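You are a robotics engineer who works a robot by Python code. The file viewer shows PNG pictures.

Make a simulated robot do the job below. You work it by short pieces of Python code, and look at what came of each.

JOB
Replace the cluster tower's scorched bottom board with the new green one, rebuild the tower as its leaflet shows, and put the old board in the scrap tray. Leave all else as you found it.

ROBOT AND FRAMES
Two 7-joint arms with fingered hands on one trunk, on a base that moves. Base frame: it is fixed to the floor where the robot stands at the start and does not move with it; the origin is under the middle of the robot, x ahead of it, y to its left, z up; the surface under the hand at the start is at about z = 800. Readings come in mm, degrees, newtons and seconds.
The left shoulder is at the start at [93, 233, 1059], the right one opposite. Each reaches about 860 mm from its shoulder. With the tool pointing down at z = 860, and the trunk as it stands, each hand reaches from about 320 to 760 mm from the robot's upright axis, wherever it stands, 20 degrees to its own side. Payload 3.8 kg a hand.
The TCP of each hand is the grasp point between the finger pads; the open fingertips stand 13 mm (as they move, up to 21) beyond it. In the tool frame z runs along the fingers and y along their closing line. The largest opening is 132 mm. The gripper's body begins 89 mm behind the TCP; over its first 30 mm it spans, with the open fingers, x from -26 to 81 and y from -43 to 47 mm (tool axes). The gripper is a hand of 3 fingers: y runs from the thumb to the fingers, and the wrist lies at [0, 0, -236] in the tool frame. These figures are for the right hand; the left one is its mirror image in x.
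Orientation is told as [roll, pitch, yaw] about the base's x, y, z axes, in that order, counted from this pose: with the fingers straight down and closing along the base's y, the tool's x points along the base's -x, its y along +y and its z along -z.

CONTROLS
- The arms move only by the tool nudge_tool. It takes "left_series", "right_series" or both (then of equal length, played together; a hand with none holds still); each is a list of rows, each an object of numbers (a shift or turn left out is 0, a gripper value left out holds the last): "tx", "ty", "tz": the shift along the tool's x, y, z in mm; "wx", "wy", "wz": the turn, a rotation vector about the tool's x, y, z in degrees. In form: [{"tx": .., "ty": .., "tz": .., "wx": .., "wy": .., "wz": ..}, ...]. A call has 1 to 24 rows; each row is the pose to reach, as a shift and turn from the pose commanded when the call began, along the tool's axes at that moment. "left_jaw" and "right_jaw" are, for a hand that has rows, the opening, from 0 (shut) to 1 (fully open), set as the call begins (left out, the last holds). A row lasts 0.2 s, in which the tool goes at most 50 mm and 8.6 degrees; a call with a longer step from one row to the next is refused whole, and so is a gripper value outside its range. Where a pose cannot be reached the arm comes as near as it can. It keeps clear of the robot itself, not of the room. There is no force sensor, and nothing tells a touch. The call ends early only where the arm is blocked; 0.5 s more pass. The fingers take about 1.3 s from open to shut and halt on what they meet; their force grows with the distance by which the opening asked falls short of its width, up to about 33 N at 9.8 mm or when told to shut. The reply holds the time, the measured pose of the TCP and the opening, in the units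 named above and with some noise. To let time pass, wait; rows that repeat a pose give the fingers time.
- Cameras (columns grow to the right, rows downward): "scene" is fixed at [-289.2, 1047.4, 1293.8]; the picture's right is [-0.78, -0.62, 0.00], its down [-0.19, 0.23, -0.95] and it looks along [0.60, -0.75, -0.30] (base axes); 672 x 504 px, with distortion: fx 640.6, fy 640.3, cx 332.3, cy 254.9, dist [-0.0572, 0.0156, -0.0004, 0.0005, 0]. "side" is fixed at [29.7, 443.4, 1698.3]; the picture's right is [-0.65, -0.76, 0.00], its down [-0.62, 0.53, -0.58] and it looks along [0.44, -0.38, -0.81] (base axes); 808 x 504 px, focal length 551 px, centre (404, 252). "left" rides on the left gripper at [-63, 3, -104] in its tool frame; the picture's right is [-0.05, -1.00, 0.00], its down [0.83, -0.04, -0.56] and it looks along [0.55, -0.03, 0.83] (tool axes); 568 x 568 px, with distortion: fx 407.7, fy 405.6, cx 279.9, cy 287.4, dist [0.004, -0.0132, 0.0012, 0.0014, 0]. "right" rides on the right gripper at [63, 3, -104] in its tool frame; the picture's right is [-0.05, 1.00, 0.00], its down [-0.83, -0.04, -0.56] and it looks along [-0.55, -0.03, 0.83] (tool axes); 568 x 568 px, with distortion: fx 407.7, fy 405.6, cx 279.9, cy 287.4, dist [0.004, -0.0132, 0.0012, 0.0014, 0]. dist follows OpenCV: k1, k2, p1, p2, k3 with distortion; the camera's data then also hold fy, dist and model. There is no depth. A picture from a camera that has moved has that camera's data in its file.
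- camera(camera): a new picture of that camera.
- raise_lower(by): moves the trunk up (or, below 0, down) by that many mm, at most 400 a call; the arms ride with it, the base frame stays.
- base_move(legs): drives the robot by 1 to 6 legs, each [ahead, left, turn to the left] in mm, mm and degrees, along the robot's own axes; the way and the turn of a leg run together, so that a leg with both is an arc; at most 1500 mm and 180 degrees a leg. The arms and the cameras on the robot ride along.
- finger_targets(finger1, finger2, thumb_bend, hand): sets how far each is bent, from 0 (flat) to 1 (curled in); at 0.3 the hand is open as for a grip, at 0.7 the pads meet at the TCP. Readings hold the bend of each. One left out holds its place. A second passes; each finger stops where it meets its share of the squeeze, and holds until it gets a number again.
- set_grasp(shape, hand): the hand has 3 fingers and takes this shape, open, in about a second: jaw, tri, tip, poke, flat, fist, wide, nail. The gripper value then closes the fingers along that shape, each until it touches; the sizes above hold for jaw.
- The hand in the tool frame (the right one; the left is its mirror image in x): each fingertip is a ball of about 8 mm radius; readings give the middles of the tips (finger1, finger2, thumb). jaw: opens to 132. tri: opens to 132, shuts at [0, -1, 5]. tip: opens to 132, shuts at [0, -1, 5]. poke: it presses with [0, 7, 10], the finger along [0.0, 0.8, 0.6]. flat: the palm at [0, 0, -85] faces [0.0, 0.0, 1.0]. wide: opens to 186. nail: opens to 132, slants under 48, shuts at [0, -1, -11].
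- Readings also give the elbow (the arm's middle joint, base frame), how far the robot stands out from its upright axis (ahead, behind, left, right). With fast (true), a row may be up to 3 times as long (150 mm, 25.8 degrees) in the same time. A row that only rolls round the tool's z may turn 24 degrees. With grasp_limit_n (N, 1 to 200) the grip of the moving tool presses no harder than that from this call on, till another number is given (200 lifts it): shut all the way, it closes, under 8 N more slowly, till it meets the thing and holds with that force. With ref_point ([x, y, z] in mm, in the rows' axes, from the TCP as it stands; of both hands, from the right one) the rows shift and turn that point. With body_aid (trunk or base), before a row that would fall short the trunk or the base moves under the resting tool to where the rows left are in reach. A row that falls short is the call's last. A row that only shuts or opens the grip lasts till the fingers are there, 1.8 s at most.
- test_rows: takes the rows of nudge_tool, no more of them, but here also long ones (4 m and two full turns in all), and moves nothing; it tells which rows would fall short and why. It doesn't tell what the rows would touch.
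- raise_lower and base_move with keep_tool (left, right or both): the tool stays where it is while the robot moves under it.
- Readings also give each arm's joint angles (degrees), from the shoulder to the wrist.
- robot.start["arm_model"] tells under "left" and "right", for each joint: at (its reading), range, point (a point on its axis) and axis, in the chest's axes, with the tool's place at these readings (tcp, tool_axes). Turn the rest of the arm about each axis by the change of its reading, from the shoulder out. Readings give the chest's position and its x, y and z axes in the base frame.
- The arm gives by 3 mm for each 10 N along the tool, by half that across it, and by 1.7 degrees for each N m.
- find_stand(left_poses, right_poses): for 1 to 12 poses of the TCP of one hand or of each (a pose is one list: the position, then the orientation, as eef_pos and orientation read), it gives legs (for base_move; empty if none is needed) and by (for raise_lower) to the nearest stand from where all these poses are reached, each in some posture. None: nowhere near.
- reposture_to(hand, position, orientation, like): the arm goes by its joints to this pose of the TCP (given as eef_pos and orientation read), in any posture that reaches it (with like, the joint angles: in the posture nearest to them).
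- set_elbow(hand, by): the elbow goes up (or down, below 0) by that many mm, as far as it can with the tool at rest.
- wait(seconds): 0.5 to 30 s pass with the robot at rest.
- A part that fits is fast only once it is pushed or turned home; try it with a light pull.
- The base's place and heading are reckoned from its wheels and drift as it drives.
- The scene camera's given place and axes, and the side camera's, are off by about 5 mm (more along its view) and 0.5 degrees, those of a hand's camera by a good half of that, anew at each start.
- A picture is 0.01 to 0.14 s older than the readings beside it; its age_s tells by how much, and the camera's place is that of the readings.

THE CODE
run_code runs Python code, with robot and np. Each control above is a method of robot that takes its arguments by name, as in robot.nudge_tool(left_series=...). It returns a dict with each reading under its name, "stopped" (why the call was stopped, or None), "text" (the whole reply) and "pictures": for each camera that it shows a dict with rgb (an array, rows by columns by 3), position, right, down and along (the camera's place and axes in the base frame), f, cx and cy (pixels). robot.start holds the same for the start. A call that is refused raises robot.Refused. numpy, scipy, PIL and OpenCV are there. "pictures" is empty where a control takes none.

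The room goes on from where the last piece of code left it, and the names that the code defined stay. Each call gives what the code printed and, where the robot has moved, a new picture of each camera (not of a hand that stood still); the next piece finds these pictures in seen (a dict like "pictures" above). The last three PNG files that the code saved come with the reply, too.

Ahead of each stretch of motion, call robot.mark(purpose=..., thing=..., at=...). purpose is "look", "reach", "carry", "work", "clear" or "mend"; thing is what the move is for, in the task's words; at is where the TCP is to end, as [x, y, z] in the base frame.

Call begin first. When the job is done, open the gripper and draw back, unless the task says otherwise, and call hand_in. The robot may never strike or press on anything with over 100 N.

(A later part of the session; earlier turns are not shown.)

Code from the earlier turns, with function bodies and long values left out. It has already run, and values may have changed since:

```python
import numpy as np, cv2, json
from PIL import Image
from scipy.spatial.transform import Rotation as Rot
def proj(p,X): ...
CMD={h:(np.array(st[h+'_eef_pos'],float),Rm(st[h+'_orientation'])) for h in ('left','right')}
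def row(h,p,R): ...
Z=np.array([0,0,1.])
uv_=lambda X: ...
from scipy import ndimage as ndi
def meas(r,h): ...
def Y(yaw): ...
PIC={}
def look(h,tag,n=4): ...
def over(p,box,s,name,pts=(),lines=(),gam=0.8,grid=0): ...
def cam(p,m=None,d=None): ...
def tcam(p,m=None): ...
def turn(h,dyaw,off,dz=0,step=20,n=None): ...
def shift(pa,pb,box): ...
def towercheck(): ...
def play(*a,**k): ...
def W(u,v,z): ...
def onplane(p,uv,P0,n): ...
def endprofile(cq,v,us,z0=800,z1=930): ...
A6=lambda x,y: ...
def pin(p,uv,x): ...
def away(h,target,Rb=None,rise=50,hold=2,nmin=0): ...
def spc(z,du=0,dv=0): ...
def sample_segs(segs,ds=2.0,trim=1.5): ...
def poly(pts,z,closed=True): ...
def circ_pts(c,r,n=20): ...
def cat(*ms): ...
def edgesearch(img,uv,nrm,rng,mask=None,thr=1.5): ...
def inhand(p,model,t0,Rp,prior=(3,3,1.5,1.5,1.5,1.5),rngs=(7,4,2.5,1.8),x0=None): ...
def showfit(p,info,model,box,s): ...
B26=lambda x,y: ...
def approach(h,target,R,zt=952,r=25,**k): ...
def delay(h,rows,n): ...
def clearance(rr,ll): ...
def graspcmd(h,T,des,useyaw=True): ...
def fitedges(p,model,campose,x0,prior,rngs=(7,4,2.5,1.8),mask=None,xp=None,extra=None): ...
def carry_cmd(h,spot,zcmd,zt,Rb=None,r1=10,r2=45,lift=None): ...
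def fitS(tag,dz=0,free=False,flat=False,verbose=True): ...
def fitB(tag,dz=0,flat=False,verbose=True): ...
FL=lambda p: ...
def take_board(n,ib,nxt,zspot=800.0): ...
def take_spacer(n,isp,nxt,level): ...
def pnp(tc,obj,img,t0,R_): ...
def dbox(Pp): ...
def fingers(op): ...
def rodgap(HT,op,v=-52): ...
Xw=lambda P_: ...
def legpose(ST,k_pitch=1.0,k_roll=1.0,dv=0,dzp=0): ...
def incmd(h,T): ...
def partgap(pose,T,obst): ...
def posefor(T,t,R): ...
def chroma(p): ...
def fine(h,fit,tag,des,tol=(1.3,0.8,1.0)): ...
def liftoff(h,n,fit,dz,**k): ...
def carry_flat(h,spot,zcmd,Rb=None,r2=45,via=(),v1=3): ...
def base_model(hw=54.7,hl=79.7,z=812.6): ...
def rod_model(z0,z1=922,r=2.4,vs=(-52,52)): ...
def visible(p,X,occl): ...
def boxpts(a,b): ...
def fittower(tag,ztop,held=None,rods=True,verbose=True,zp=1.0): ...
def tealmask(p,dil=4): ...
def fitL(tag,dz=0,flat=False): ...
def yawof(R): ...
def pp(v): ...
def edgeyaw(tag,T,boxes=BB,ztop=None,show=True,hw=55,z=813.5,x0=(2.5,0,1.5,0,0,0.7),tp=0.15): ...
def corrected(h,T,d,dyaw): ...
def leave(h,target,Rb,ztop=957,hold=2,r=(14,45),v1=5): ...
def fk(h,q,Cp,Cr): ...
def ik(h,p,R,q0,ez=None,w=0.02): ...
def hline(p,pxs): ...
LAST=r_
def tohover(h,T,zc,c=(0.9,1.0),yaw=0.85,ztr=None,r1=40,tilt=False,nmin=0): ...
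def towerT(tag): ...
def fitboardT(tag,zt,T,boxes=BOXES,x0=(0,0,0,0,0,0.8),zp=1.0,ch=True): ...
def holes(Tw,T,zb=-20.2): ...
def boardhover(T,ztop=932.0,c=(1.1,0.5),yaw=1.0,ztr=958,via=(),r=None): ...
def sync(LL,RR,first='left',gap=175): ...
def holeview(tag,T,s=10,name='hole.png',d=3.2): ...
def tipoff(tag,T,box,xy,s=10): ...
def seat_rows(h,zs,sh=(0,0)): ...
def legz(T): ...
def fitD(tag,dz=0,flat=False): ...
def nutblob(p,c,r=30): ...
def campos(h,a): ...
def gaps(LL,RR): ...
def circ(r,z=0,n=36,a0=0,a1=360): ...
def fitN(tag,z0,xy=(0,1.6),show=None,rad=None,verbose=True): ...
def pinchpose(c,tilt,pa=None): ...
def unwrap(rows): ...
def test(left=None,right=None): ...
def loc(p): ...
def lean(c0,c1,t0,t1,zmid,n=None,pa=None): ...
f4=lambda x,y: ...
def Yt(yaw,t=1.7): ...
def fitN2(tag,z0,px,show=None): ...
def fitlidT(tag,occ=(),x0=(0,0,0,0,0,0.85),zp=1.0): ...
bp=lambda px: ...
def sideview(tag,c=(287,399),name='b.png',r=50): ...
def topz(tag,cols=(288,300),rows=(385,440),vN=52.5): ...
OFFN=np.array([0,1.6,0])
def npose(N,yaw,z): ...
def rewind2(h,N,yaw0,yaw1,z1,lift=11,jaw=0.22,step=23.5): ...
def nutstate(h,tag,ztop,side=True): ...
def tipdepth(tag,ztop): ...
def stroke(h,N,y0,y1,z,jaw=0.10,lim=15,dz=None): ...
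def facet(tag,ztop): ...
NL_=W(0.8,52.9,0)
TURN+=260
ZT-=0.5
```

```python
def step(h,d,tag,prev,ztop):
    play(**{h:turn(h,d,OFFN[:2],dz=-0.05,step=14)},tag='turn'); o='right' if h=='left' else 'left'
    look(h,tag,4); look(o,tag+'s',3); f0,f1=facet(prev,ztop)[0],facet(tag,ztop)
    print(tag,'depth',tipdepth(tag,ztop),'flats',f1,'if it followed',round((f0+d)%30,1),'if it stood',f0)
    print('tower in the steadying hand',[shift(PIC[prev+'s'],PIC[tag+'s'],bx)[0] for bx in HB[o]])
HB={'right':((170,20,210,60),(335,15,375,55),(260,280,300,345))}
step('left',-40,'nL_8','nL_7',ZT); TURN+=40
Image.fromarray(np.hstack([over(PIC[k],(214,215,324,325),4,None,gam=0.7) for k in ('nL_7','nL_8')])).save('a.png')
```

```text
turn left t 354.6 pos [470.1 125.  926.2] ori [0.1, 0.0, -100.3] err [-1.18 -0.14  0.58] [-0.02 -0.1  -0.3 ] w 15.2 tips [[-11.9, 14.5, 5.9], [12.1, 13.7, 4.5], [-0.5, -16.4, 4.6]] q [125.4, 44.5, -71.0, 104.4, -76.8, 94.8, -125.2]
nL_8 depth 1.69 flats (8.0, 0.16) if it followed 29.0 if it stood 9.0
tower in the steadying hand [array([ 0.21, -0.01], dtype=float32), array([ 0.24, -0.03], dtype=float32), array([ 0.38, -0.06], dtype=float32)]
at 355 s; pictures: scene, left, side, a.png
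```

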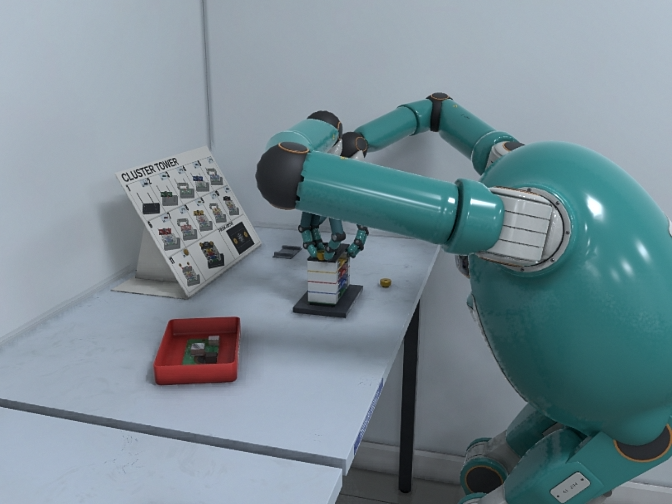

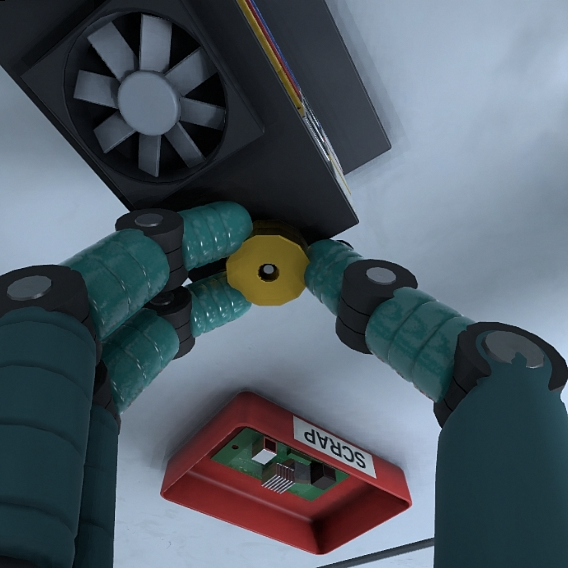

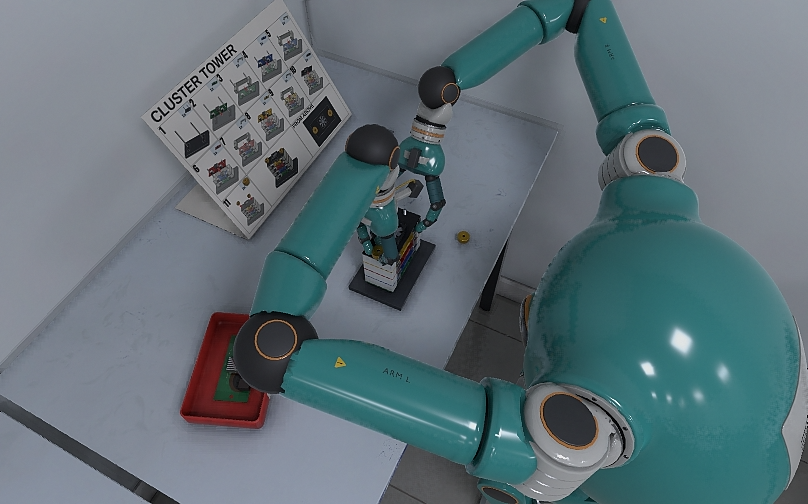

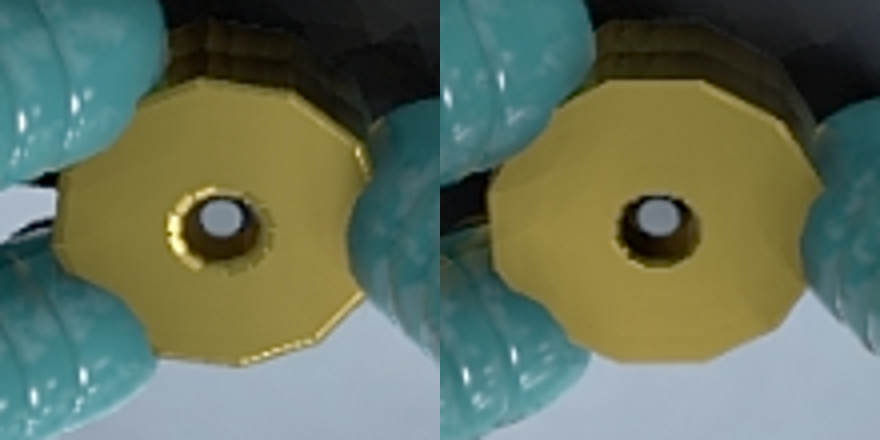

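```python
print('as found',facet('l3',927.2),facet('r3',927.2))
play(left=[CMD['left']],lj=0.07,grasp_limit_n=22,tag='grip')
step('left',-22,'nL_9','nL_8',ZT); TURN+=22
Image.fromarray(np.hstack([over(PIC[k],(214,215,324,325),4,None,gam=0.7) for k in ('nL_8','nL_9','l3')])).save('a.png')
```

```text
as found (23.9, 0.17) (24.1, 0.16)
grip left t 355.1 pos [469.8 124.9 925.9] ori [-0.1, 0.2, -100.0] err [-1.48 -0.24  0.28] [0.21 0.06 0.  ] w 14.6 tips [[-11.8, 14.4, 5.0], [11.1, 13.2, 3.3], [0.9, -14.9, 3.5]] q [125.4, 44.6, -71.0, 104.5, -76.7, 94.8, -125.0]
STOPPED stopped in row 2 (left hand): the arm was blocked; the commanded pose is now the measured one
clock: 356.4
left_eef_pos: [473.9, 126.2, 936.3]
left_orientation: [0.6, 0.3, -122.0]
left_width: 5.6
left_shape: jaw
left_bend: [0.73, 0.73, 0.73]
left_fingertips: [[-11.9, 2.7, 0.6], [12.5, 1.9, 1.2], [0.0, -0.8, -2.4]]
left_joint angles: [124.6, 44.4, -68.8, 103.8, -77.3, 96.4, -147.2]
left_elbow: [319.4, 381.1, 1131.0]
right_eef_pos: [514.4, 31.3, 902.7]
right_orientation: [-0.5, -34.8, 114.5]
right_width: 56.2
right_shape: jaw
right_bend: [0.53, 0.53, 0.53]
right_fingertips: [[12.1, 36.6, 5.9], [-12.0, 36.1, 4.8], [-0.3, -36.0, 4.3]]
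right_joint angles: [129.1, 84.6, -97.9, 122.6, 123.7, -47.0, -129.1]
right_elbow: [518.9, -382.8, 1159.9]
left joints allow a turn about the tool's z of: [20.0, -340.0]
trunk travel left (down, up): [-357.0, 125.0]
robot x, y, heading: [71.2, -51.6, 23.5]
stands out: [513.0, 280.0, 354.0, 553.0]
chest position: [110.8, -35.5, 1054.8]
chest axes: [[0.8041, 0.3537, -0.4777], [-0.4026, 0.9154, 0.0], [0.4373, 0.1923, 0.8785]]
stopped in row 2 (left hand): the arm was blocked; the commanded pose is now the measured one
Traceback (most recent call last):
  File "code157", line 3, in <module>
    step('left',-22,'nL_9','nL_8',ZT); TURN+=22
    ~~~~^^^^^^^^^^^^^^^^^^^^^^^^^^^^^
  File "code156", line 2, in step
    play(**{h:turn(h,d,OFFN[:2],dz=-0.05,step=14)},tag='turn'); o='right' if h=='left' else 'left'
    ~~~~^^^^^^^^^^^^^^^^^^^^^^^^^^^^^^^^^^^^^^^^^^^^^^^^^^^^^^
  File "code26", line 16, in play
    return _play(*a,**k)
RuntimeError: stopped
at 356 s; pictures: scene, left, side
```

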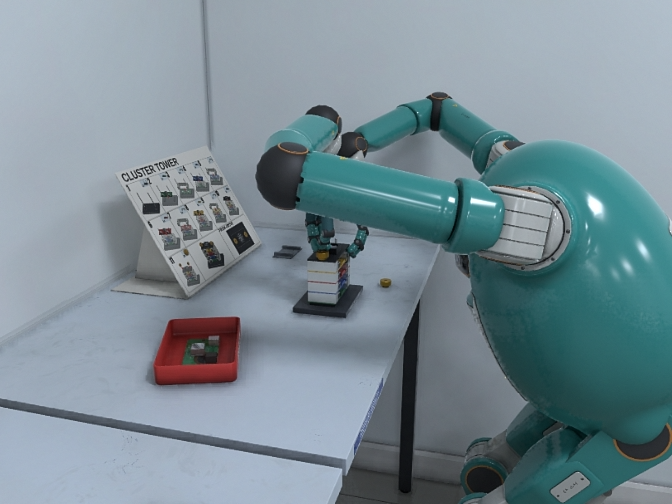

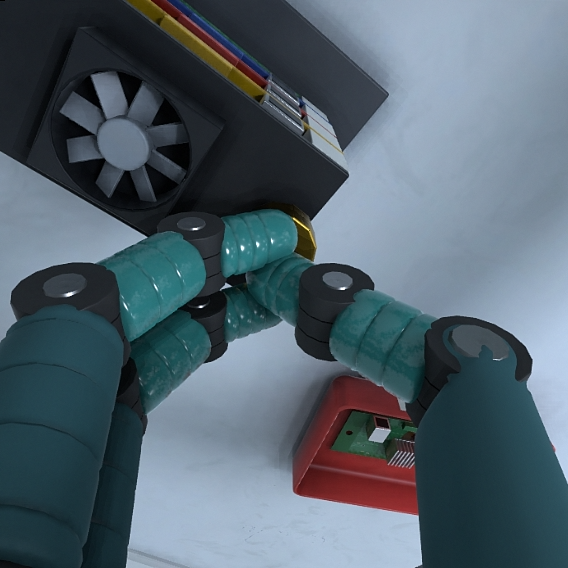

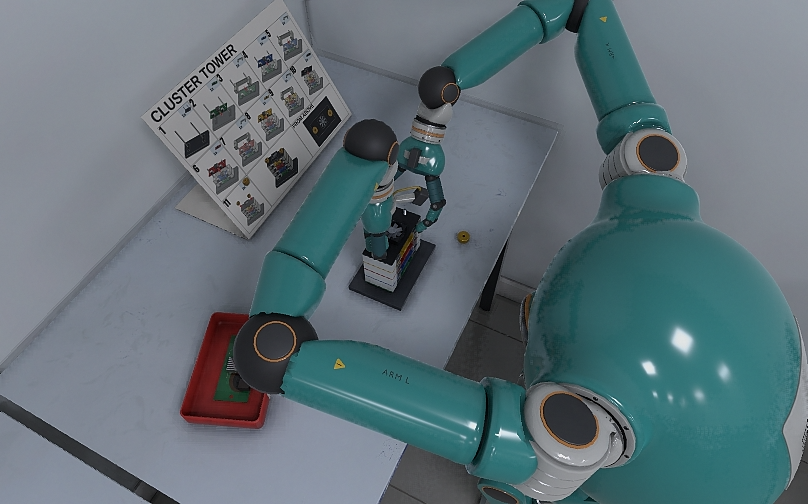

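```python
CMD['left']=meas(LAST,'left'); pl,Rl=CMD['left']
robot.mark(purpose='mend',thing='left thumb nut: fingers slid off, lift and open',at=[float(x) for x in pl+Z*4])
play(left=[(pl+Z*4,Rl),(pl+Z*4,Rl)],lj=0.22,tag='open')
look('left','nL_9',4); look('right','nL_9s',3); p=PIC['nL_9']
print(PIC['nL_9']['tcp'][0]); Image.fromarray(over(p,(194,175,354,335),5,None,gam=0.7)).save('a.png')
print('tower in the steadying hand',[shift(PIC['nL_8s'],PIC['nL_9s'],bx)[0] for bx in HB['right']]); towercheck()
```

```text
open left t 357.2 pos [473.  124.9 941. ] ori [0.6, 0.2, -121.9] err [-0.9 -1.3  0.7] [-0.08  0.05  0.1 ] w 29.3 tips [[-12.1, 21.8, 5.2], [12.3, 21.9, 4.4], [-0.5, -23.8, 4.5]] q [124.9, 44.2, -68.6, 103.4, -77.0, 96.6, -147.2]
[473.  124.9 941. ]
tower in the steadying hand [array([0.15, 0.94], dtype=float32), array([-0.13,  0.78], dtype=float32), array([-0.18, -0.05], dtype=float32)]
[('side FL', array([-0.17,  0.19], dtype=float32), 0.99), ('side NL', array([ 0.11, -0.28], dtype=float32), 0.99), ('side NR', array([-0.7 , -0.51], dtype=float32), 0.99), ('scene FL', array([-0.02,  0.07], dtype=float32), 1.0), ('scene NL', array([ 0.  , -0.12], dtype=float32), 1.0), ('scene NR', array([-0.82, -0.13], dtype=float32), 0.99)]
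at 357 s; pictures: scene, left, side, a.png
```

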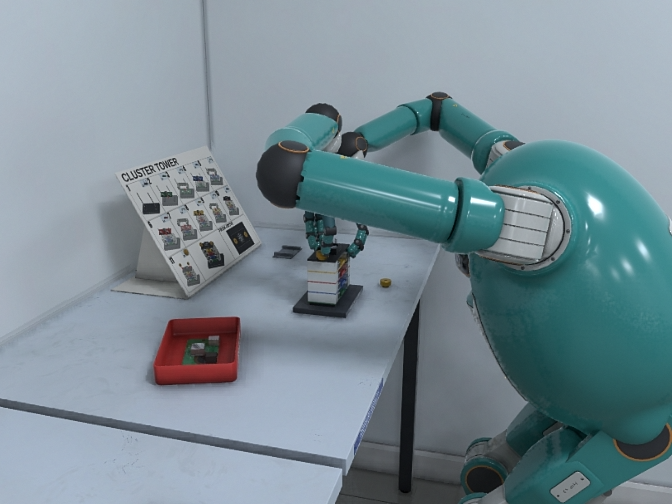

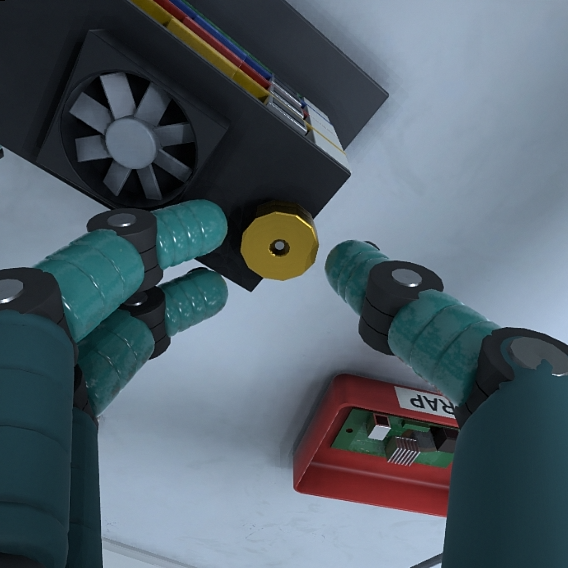

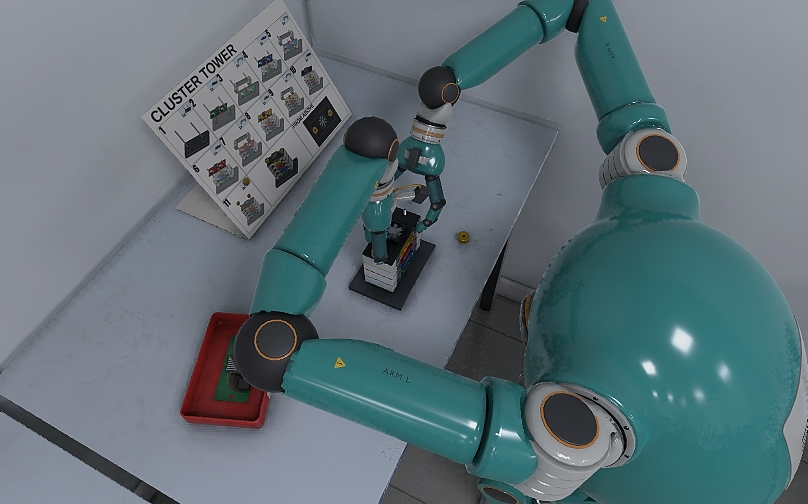

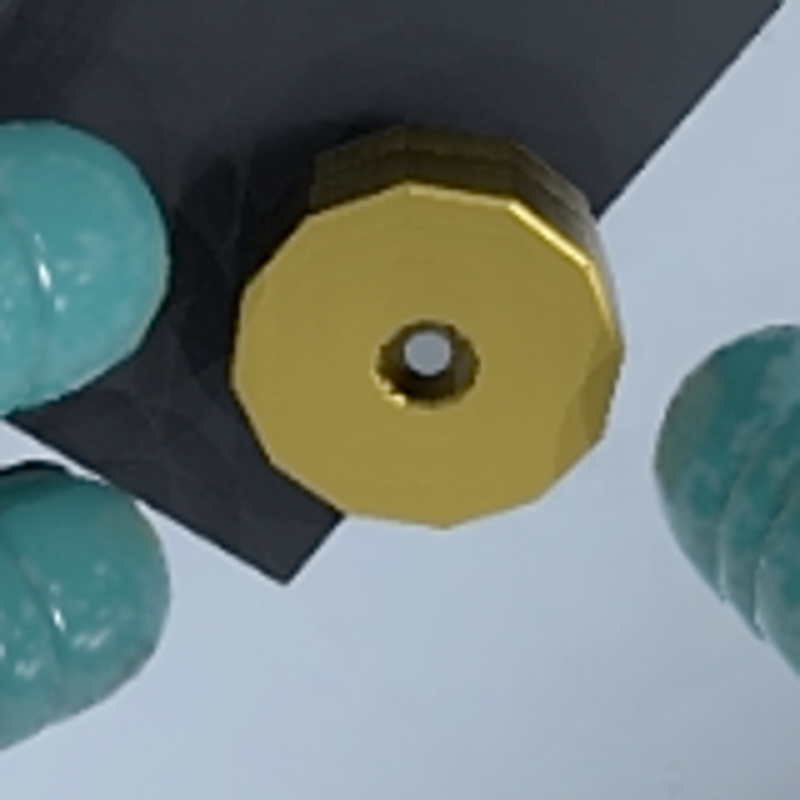

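```python
_fitN=fitN
def autoN(tag,z0,xy=None,show=None,rad=None,verbose=True):
    p=PIC[tag]; tc=tcam(p)
    if xy is None:
        c0=proj(tc,np.array([0,1.6,z0+3])); b=nutblob(p,c0,r=62); xy=onplane(tc,b,np.array([0,0,z0+4.5]),Z)[:2]
    return _fitN(tag,z0,xy=xy,show=show,verbose=verbose)
fitN=autoN
for k,z in (('nL_6',927.8),('nL_7',927.3),('nL_8',927.2),('nL_9',927.2),('l2',927.2),('l3',927.2)):
    p=PIC[k]; f_=fitN(k,p['tcp'][0][2]-z,verbose=False); print(k,f_['c'],round(f_['r'],2),f_['inl'],tipdepth(k,z),facet(k,z))
```

```text
nL_6 [0.15 1.03 0.7 ] 12.38 66 2.4 (12.7, 0.15)
nL_7 [ 0.5   1.55 -0.1 ] 12.3 34 1.91 (9.0, 0.14)
nL_8 [-0.24  1.89 -1.  ] 12.25 42 1.69 (8.0, 0.16)
nL_9 [-0.54 -1.36 13.8 ] 12.38 67 1.55 (6.5, 0.16)
l2 [-0.64  0.33 33.8 ] 12.27 63 1.61 (23.7, 0.12)
l3 [0.94 1.76 2.8 ] 12.35 65 1.72 (23.9, 0.17)
at 357 s; pictures: none, as the robot has not moved
```

```python
pl,Rl=CMD['left']; Nc=pl+Rl@np.array([-0.54,-1.36,13.8]); print(uv_(Nc))
g=npose(Nc,-122,Nc[2]+0.2)
robot.mark(purpose='work',thing='left thumb nut: test turn and light pull',at=[float(x) for x in g[0]])
play(left=[(g[0]+Z*9,g[1]),(g[0]+Z*3,g[1]),g],quiet=True)
fn=nutstate('left','nL_10',927.2)
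assert abs(fn['c'][0])<2 and abs(fn['c'][1]-1.6)<2
play(left=[CMD['left']],lj=0.115,grasp_limit_n=14,tag='grip')
step('left',-16,'nL_11','nL_10',927.2)
pl,Rl=CMD['left']; play(left=[(pl+Z*2,Rl)],tag='pull'); look('left','nL_12',3); print(tipdepth('nL_12',927.2),facet('nL_12',927.2))
```

```text
[  1.22  54.45 926.48]
nL_10 nut in tool [-1.39  2.24  0.83] r 12.28 66 | axis (cmd frame) [ 0.43 53.13] tcp z 928.0 cmd 926.7 t 358.1
grip left t 359.6 pos [471.6 124.3 934.9] ori [0.4, 0.0, -121.9] err [ 0.34 -3.    8.22] [-0.21 -0.34  0.1 ] w 15.6 tips [[-11.6, 12.1, 3.9], [11.9, 11.8, 3.5], [0.0, -10.5, 0.5]] q [124.2, 44.4, -68.7, 104.0, -77.2, 96.4, -147.1]
turn left t 360.5 pos [471.1 125.7 932.2] ori [0.1, 0.2, -137.9] err [-0.45 -1.94  5.57] [ 0.06 -0.22  0.1 ] w 16.6 tips [[-12.8, 15.4, 4.8], [12.2, 15.3, 4.7], [0.6, -15.8, 2.5]] q [123.0, 44.1, -67.5, 104.2, -78.2, 97.4, -162.8]
nL_11 depth 1.72 flats (27.1, 0.12) if it followed 20.5 if it stood 6.5
tower in the steadying hand [array([-1.41,  0.96], dtype=float32), array([-1.22,  0.87], dtype=float32), array([-1.89,  0.39], dtype=float32)]
pull left t 361.2 pos [470.6 126.4 934.9] ori [0.2, 0.3, -137.9] err [-0.95 -1.24  6.27] [ 0.05 -0.36  0.1 ] w 16.4 tips [[-12.0, 14.4, 5.8], [12.1, 15.7, 3.4], [-0.2, -13.6, 2.9]] q [123.2, 44.0, -67.4, 104.1, -78.0, 97.6, -162.8]
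1.68 (21.1, 0.1)
at 361 s; pictures: scene, left, side
```

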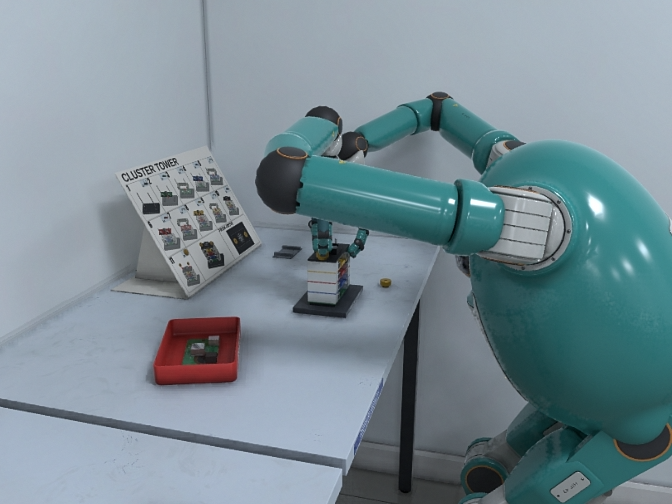

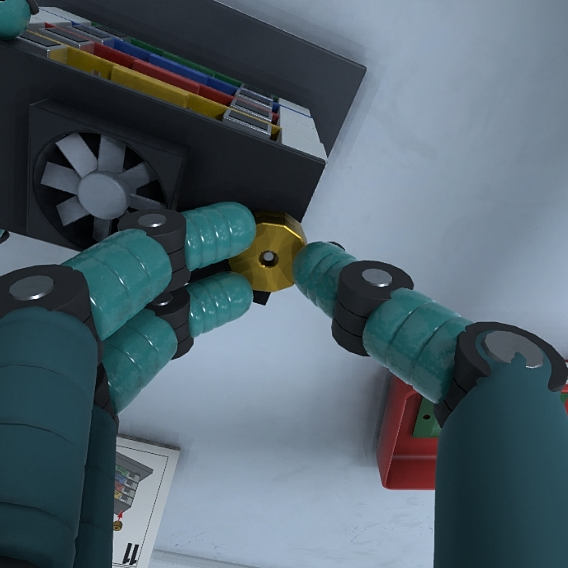

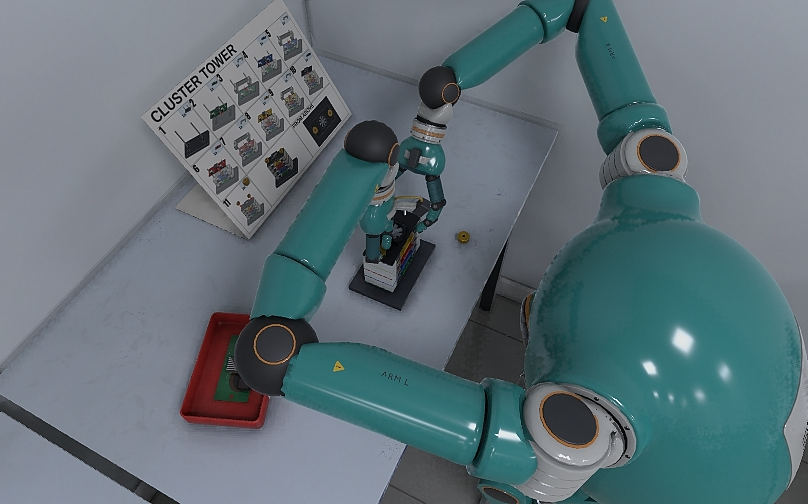

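```python
NL_=W(0.8,53.0,0); p0,R0=CMD['left']
robot.mark(purpose='work',thing='left thumb nut: wind the hand back for the last snug',at=[float(x) for x in npose(NL_,200,926.2)[0]])
rows=[(p0+Z*4,R0),(p0+Z*8,R0)]; n=14
rows+=[npose(NL_,-130+(192+130)*k/n,937.5) for k in range(n+1)]+[npose(NL_,200,930),npose(NL_,200,926.0)]
play(left=rows,lj=0.22,tag='rewind')
fn=nutstate('left','nL_13',927.2); print(tipdepth('nL_13',927.2),facet('nL_13',927.2))
print('tower in the steadying hand',[shift(PIC['nL_6s'],PIC['nL_13s'],bx)[0] for bx in HB['right']]); towercheck()
Image.fromarray(np.hstack([over(PIC[k],(214,215,324,325),4,None,gam=0.7) for k in ('nL_6','nL_13','l3')])).save('a.png')
```

```text
Traceback (most recent call last):
  File "code161", line 5, in <module>
    play(left=rows,lj=0.22,tag='rewind')
    ~~~~^^^^^^^^^^^^^^^^^^^^^^^^^^^^^^^^
  File "code26", line 16, in play
    return _play(*a,**k)
Refused: row 3 steps farther than a row can; nothing moved
at 361 s; pictures: scene, side
```

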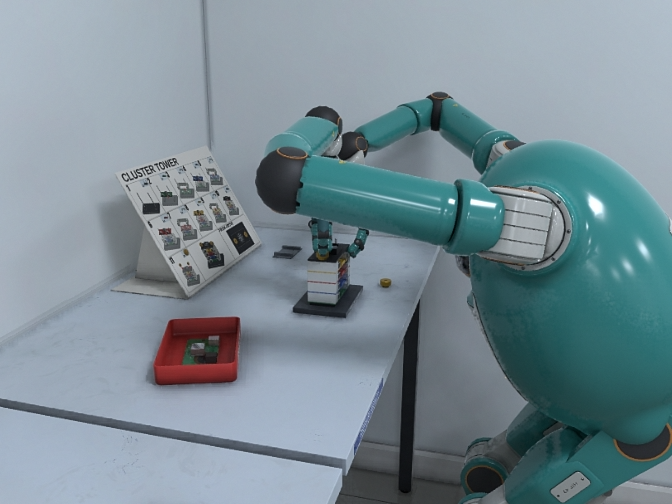

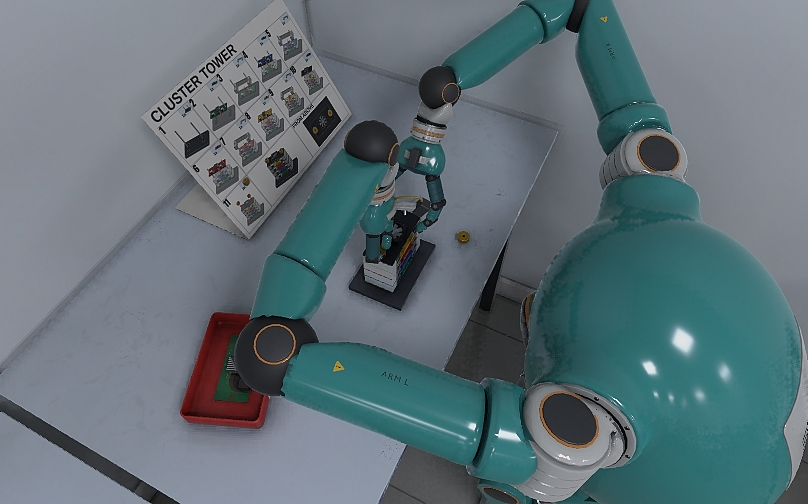

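```python
prev=CMD['left']
for a in rows[:6]:
    print(np.round(a[0]-prev[0],2),Rot.from_matrix(prev[1].T@a[1]).as_rotvec(degrees=True).round(2)); prev=a
print(unwrap([row('left',*x) for x in rows])[:5])
```

```text
[0. 0. 4.] [0. 0. 0.]
[0. 0. 4.] [0. 0. 0.]
[ 2.87 -2.63  0.87] [  0.   0. 130.]
[-0.15  0.62  0.  ] [  0.   0. -23.]
[-0.38  0.51  0.  ] [  0.   0. -23.]
[-0.55  0.32  0.  ] [  0.   0. -23.]
[{'tx': 0.0, 'ty': 0.0, 'tz': -4.000000000000001, 'wx': 0.0, 'wy': 0.0, 'wz': 0.0}, {'tx': 0.0, 'ty': 0.0, 'tz': -8.000000000000002, 'wx': 0.0, 'wy': 0.0, 'wz': 0.0}, {'tx': 0.3731306294861091, 'ty': 3.868787194909133, 'tz': -8.866123032277075, 'wx': 0.0, 'wy': 0.0, 'wz': 130.0}, {'tx': 0.6775471300366316, 'ty': 3.3081217469670663, 'tz': -8.866123032277075, 'wx': 0.0, 'wy': 0.0, 'wz': 107.0}, {'tx': 0.7386945530850132, 'ty': 2.673081478182445, 'tz': -8.866123032277075, 'wx': 0.0, 'wy': 0.0, 'wz': 84.0}]
at 361 s; pictures: none, as the robot has not moved
```

```python
R0=np.diag([-1.,1,-1]); print(yawof(CMD['left'][1]),np.abs(Y(-138)-CMD['left'][1]).max())
assert np.abs(Y(-138)-CMD['left'][1]).max()<1e-6
pl,Rl=CMD['left']
rows=[(pl+Z*4,Rl),(pl+Z*8,Rl)]; n=14
rows+=[npose(NL_,-130+(192+130)*k/n,937.5) for k in range(n+1)]+[npose(NL_,200,930),npose(NL_,200,926.0)]
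play(left=rows,lj=0.22,tag='rewind')
fn=nutstate('left','nL_13',927.2); print(tipdepth('nL_13',927.2),facet('nL_13',927.2))
print('tower in the steadying hand',[shift(PIC['nL_6s'],PIC['nL_13s'],bx)[0] for bx in HB['right']]); towercheck()
Image.fromarray(np.hstack([over(PIC[k],(214,215,324,325),4,None,gam=0.7) for k in ('nL_6','nL_13','l3')])).save('a.png')
```

```text
-138.0 2.220446049250313e-16
rewind left t 365.6 pos [472.3 126.2 926.6] ori [0.2, 0.2, -159.9] err [ 0.03 -0.26  0.6 ] [-0.12 -0.26  0.1 ] w 28.9 tips [[-11.9, 21.8, 4.8], [12.4, 23.0, 5.2], [-0.2, -23.9, 4.4]] q [152.4, 45.4, -106.4, 104.4, -57.1, 69.3, 164.1]
nL_13 nut in tool [-0.06  1.68 -0.23] r 12.26 64 | axis (cmd frame) [ 0.73 52.92] tcp z 927.0 cmd 926.0 t 365.6
1.67 (22.7, 0.14)
tower in the steadying hand [array([-1.11,  2.96], dtype=float32), array([-0.6 ,  2.32], dtype=float32), array([-0.11,  0.82], dtype=float32)]
[('side FL', 'x'), ('side NL', 'x'), ('side NR', array([-0.7, -0.5], dtype=float32), 0.99), ('scene FL', array([0.07, 0.11], dtype=float32), 0.99), ('scene NL', array([-0.05, -0.06], dtype=float32), 0.99), ('scene NR', array([-0.82, -0.16], dtype=float32), 0.99)]
at 366 s; pictures: scene, left, side, a.png
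```

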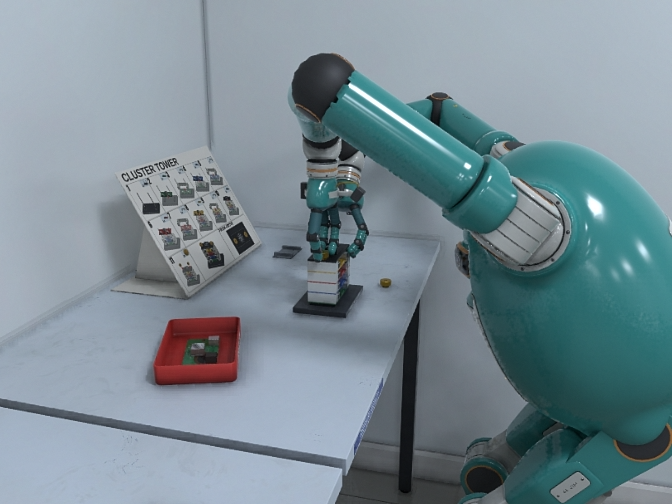

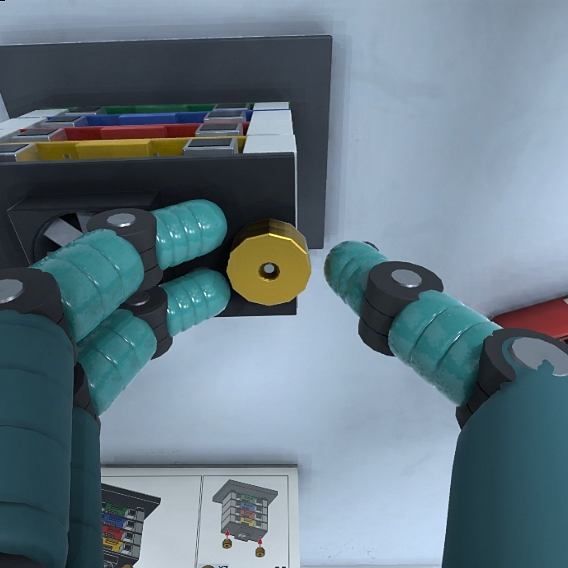

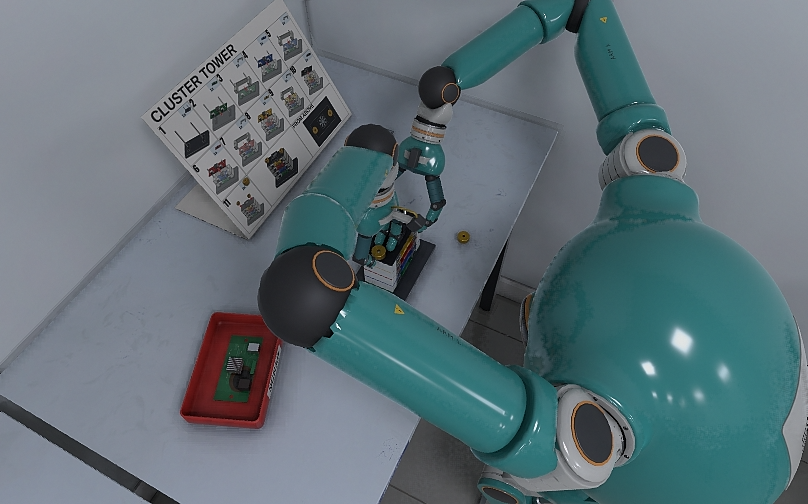

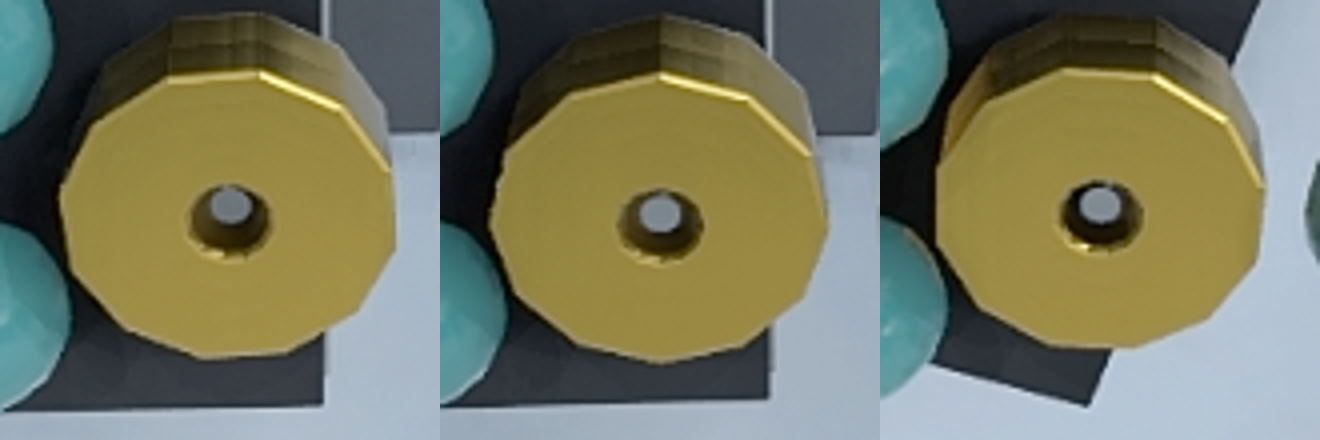

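```python
robot.mark(purpose='work',thing='left thumb nut: snug it',at=[float(x) for x in npose(NL_,180,926.0)[0]])
play(left=[CMD['left']],lj=0.10,grasp_limit_n=15,tag='grip')
look('left','nL_14',3); look('right','nL_14s',3); print(facet('nL_14',927.2))
if meas(LAST,'left')[0][2]<929.5: step('left',-20,'nL_15','nL_14',927.2)
Image.fromarray(np.hstack([over(PIC[k],(214,215,324,325),4,None,gam=0.7) for k in ('nL_13','nL_14','nL_15') if k in PIC])).save('a.png')
```

```text
grip left t 366.7 pos [471.  127.9 928.6] ori [-0.1, 0.2, -159.9] err [-1.27  1.44  2.6 ] [ 0.16 -0.15  0.1 ] w 15.2 tips [[-12.9, 12.8, 4.4], [12.2, 12.7, 3.9], [0.5, -13.2, 2.1]] q [152.5, 45.4, -106.4, 104.2, -56.9, 69.7, 163.9]
(12.6, 0.15)
turn left t 367.6 pos [470.8 124.8 934.6] ori [0.2, 0.1, -179.9] err [-2.02 -1.76  8.65] [-0.2 -0.1  0.1] w 14.0 tips [[-11.3, 11.2, 3.6], [11.8, 11.5, 4.2], [0.2, -10.5, 0.6]] q [150.1, 46.0, -102.3, 103.7, -58.7, 72.6, 145.2]
nL_15 depth 2.19 flats (21.0, 0.16) if it followed 22.6 if it stood 12.6
Traceback (most recent call last):
  File "code164", line 4, in <module>
    if meas(LAST,'left')[0][2]<929.5: step('left',-20,'nL_15','nL_14',927.2)
                                      ~~~~^^^^^^^^^^^^^^^^^^^^^^^^^^^^^^^^^^
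  File "code156", line 5, in step
    print('tower in the steadying hand',[shift(PIC[prev+'s'],PIC[tag+'s'],bx)[0] for bx in HB[o]])
                                         ~~~~~^^^^^^^^^^^^^^^^^^^^^^^^^^^^^^^
  File "code23", line 6, in shift
    cc_,W=cv2.findTransformECC(hp(a),hp(b),W,cv2.MOTION_TRANSLATION,(3,100,1e-6),None,1); return W[:,2],round(cc_,2)
          ~~~~~~~~~~~~~~~~~~~~^^^^^^^^^^^^^^^^^^^^^^^^^^^^^^^^^^^^^^^^^^^^^^^^^^^^^^^^^^
cv2.error: OpenCV(4.12.0) /io/opencv/modules/video/src/ecc.cpp:589: error: (-7:Iterations do not converge) The algorithm stopped before its convergence. The correlation is going to be minimized. Images may be uncorrelated or non-overlapped in function 'findTransformECC'
at 368 s; pictures: scene, left, side
```

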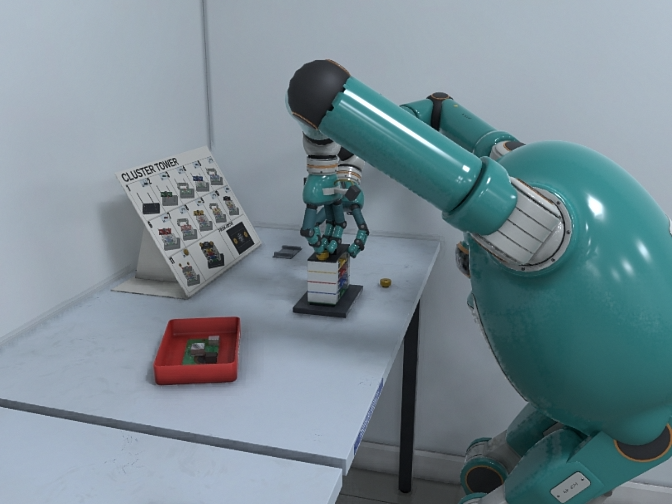

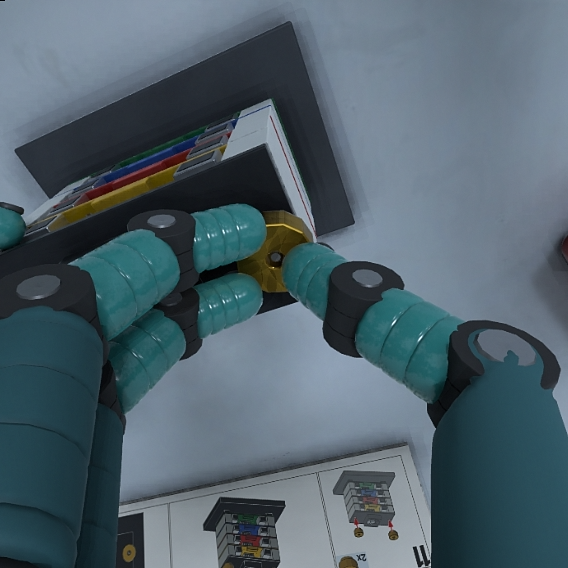

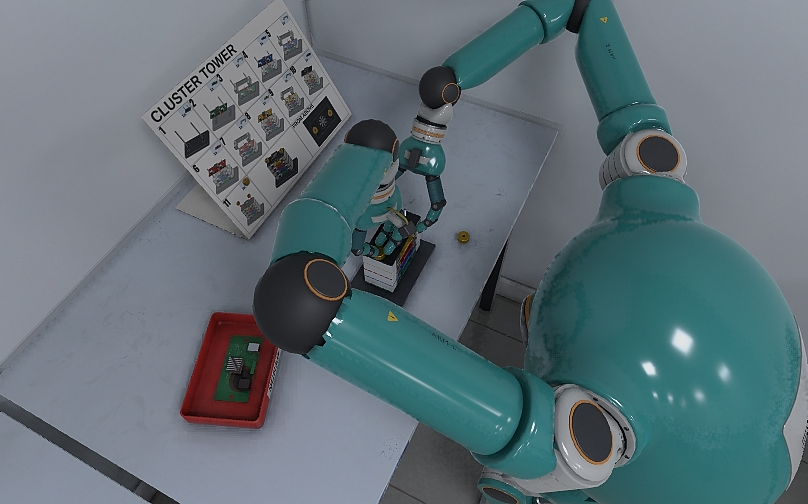

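```python
Image.fromarray(np.hstack([over(PIC[k],(120,0,460,440),1.6,None,gam=0.7) for k in ('nL_6s','nL_14s','nL_15s')])).save('b.png')
Image.fromarray(np.hstack([over(PIC[k],(214,205,334,325),4,None,gam=0.7) for k in ('nL_13','nL_14','nL_15')])).save('a.png')
print(LAST['text']); towercheck()
```

```text
clock: 367.6
left_eef_pos: [470.8, 124.8, 934.6]
left_orientation: [0.2, 0.1, -179.9]
left_width: 14.0
left_shape: jaw
left_bend: [0.69, 0.69, 0.67]
left_fingertips: [[-11.3, 11.2, 3.6], [11.8, 11.5, 4.2], [0.2, -10.5, 0.6]]
left_joint angles: [150.1, 46.0, -102.3, 103.7, -58.7, 72.6, 145.2]
left_elbow: [287.5, 346.7, 1244.2]
right_eef_pos: [514.4, 30.2, 903.7]
right_orientation: [-0.5, -34.8, 114.6]
right_width: 56.5
right_shape: jaw
right_bend: [0.53, 0.53, 0.53]
right_fingertips: [[12.1, 36.0, 6.5], [-12.0, 36.1, 4.8], [-0.3, -36.9, 4.2]]
right_joint angles: [129.3, 84.7, -97.8, 122.6, 123.8, -47.1, -128.9]
right_elbow: [519.3, -381.5, 1158.7]
left joints allow a turn about the tool's z of: [320.0, -40.0]
trunk travel left (down, up): [-357.0, 125.0]
robot x, y, heading: [71.2, -51.5, 23.5]
stands out: [512.0, 280.0, 343.0, 553.0]
chest position: [111.9, -36.0, 1053.1]
chest axes: [[0.8037, 0.3535, -0.4786], [-0.4026, 0.9154, 0.0], [0.4381, 0.1927, 0.878]]
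[('side FL', array([ 2.24, -3.31], dtype=float32), 0.44), ('side NL', array([-1.32,  3.49], dtype=float32), 0.39), ('side NR', array([-0.71, -0.51], dtype=float32), 0.99), ('scene FL', array([0.04, 0.08], dtype=float32), 0.99), ('scene NL', array([-0.05, -0.04], dtype=float32), 0.99), ('scene NR', array([-0.81, -0.12], dtype=float32), 0.99)]
at 368 s; pictures: b.png, a.png
```

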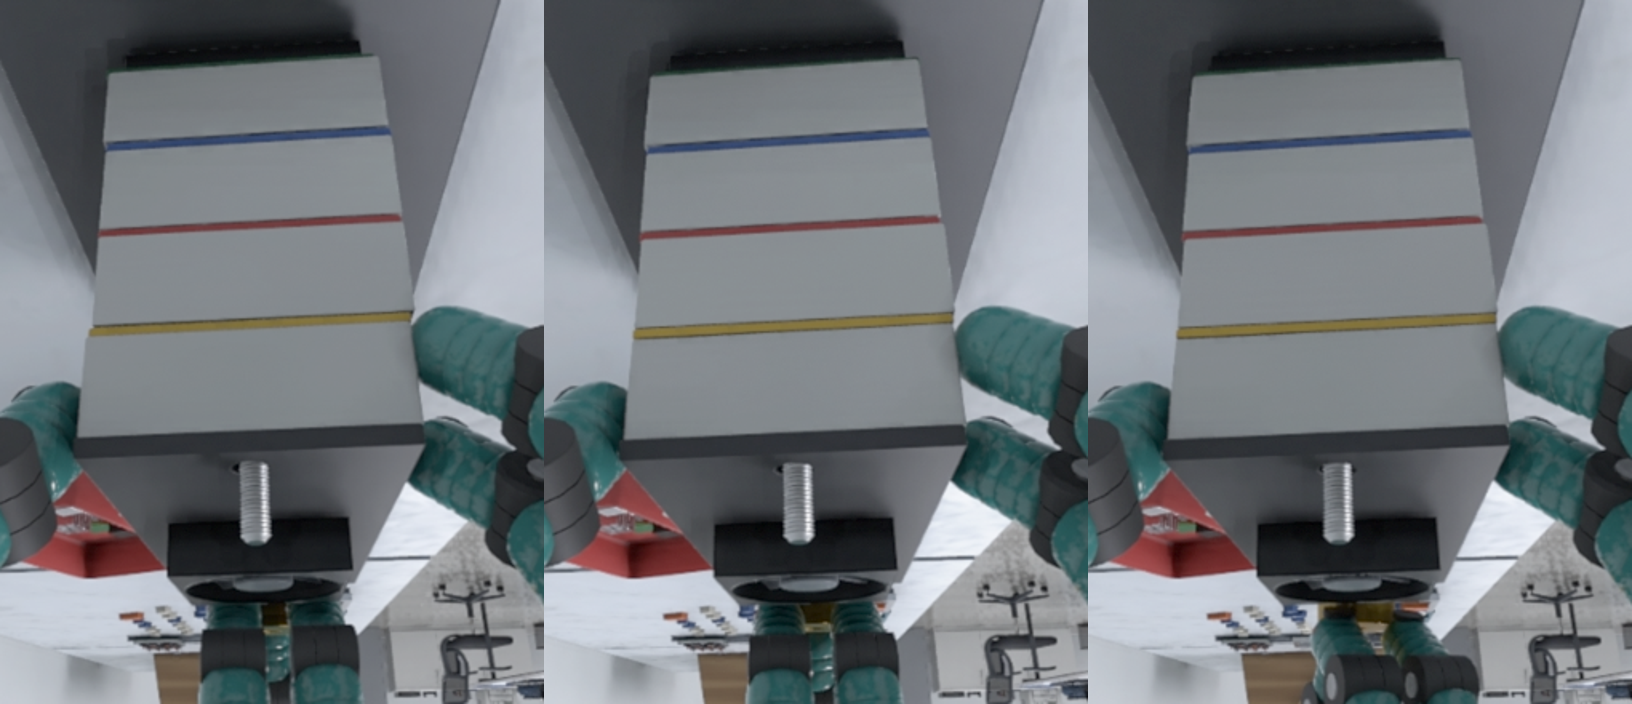

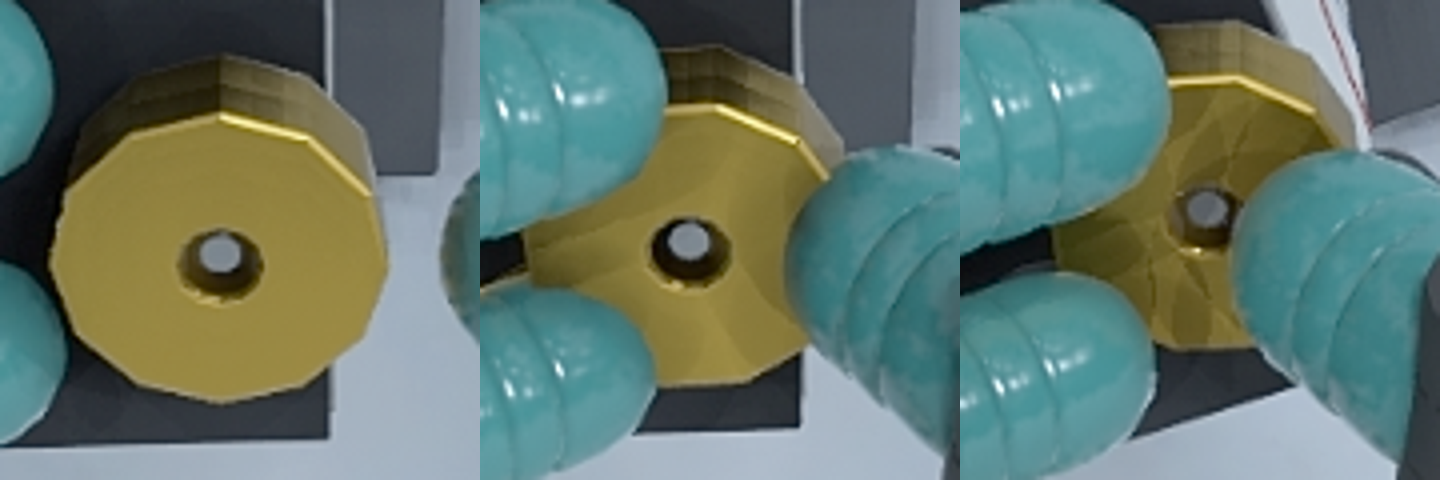

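```python
def step2(h,d,tag,prev,ztop=927.2,dz=0):
    try: play(**{h:turn(h,d,OFFN[:2],dz=dz,step=12)},tag='turn')
    except RuntimeError: CMD[h]=meas(LAST,h); raise
    look(h,tag,4); f0,f1=facet(prev,ztop)[0],facet(tag,ztop)
    print(tag,'flats',f1,'if it followed',round((f0+d)%30,1),'if it stood',f0)
    return (f0-f1[0]+3)%30-3
mv=step2('left',-20,'nL_16','nL_15',dz=1.0); print('nut turned',mv); towercheck()
Image.fromarray(np.hstack([over(PIC[k],(214,205,334,325),4,None,gam=0.7) for k in ('nL_15','nL_16')])).save('a.png')
```

```text
turn left t 368.6 pos [472.8 124.5 934.5] ori [-0.4, 0.4, 160.3] err [-0.57 -1.96  7.55] [ 0.24 -0.51  0.3 ] w 13.8 tips [[-11.6, 12.7, 3.5], [11.8, 11.5, 4.2], [0.2, -10.5, 0.6]] q [147.6, 46.4, -99.0, 103.7, -61.2, 74.8, 126.9]
nL_16 flats (5.4, 0.16) if it followed 1.0 if it stood 21.0
nut turned 15.600000000000001
[('side FL', array([0.64, 0.09], dtype=float32), 0.79), ('side NL', array([ 0.04, -0.01], dtype=float32), 0.94), ('side NR', array([-0.69, -0.53], dtype=float32), 0.99), ('scene FL', array([0.05, 0.09], dtype=float32), 0.99), ('scene NL', array([-0.04, -0.06], dtype=float32), 0.99), ('scene NR', array([-0.82, -0.12], dtype=float32), 0.99)]
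at 369 s; pictures: scene, left, side, a.png
```

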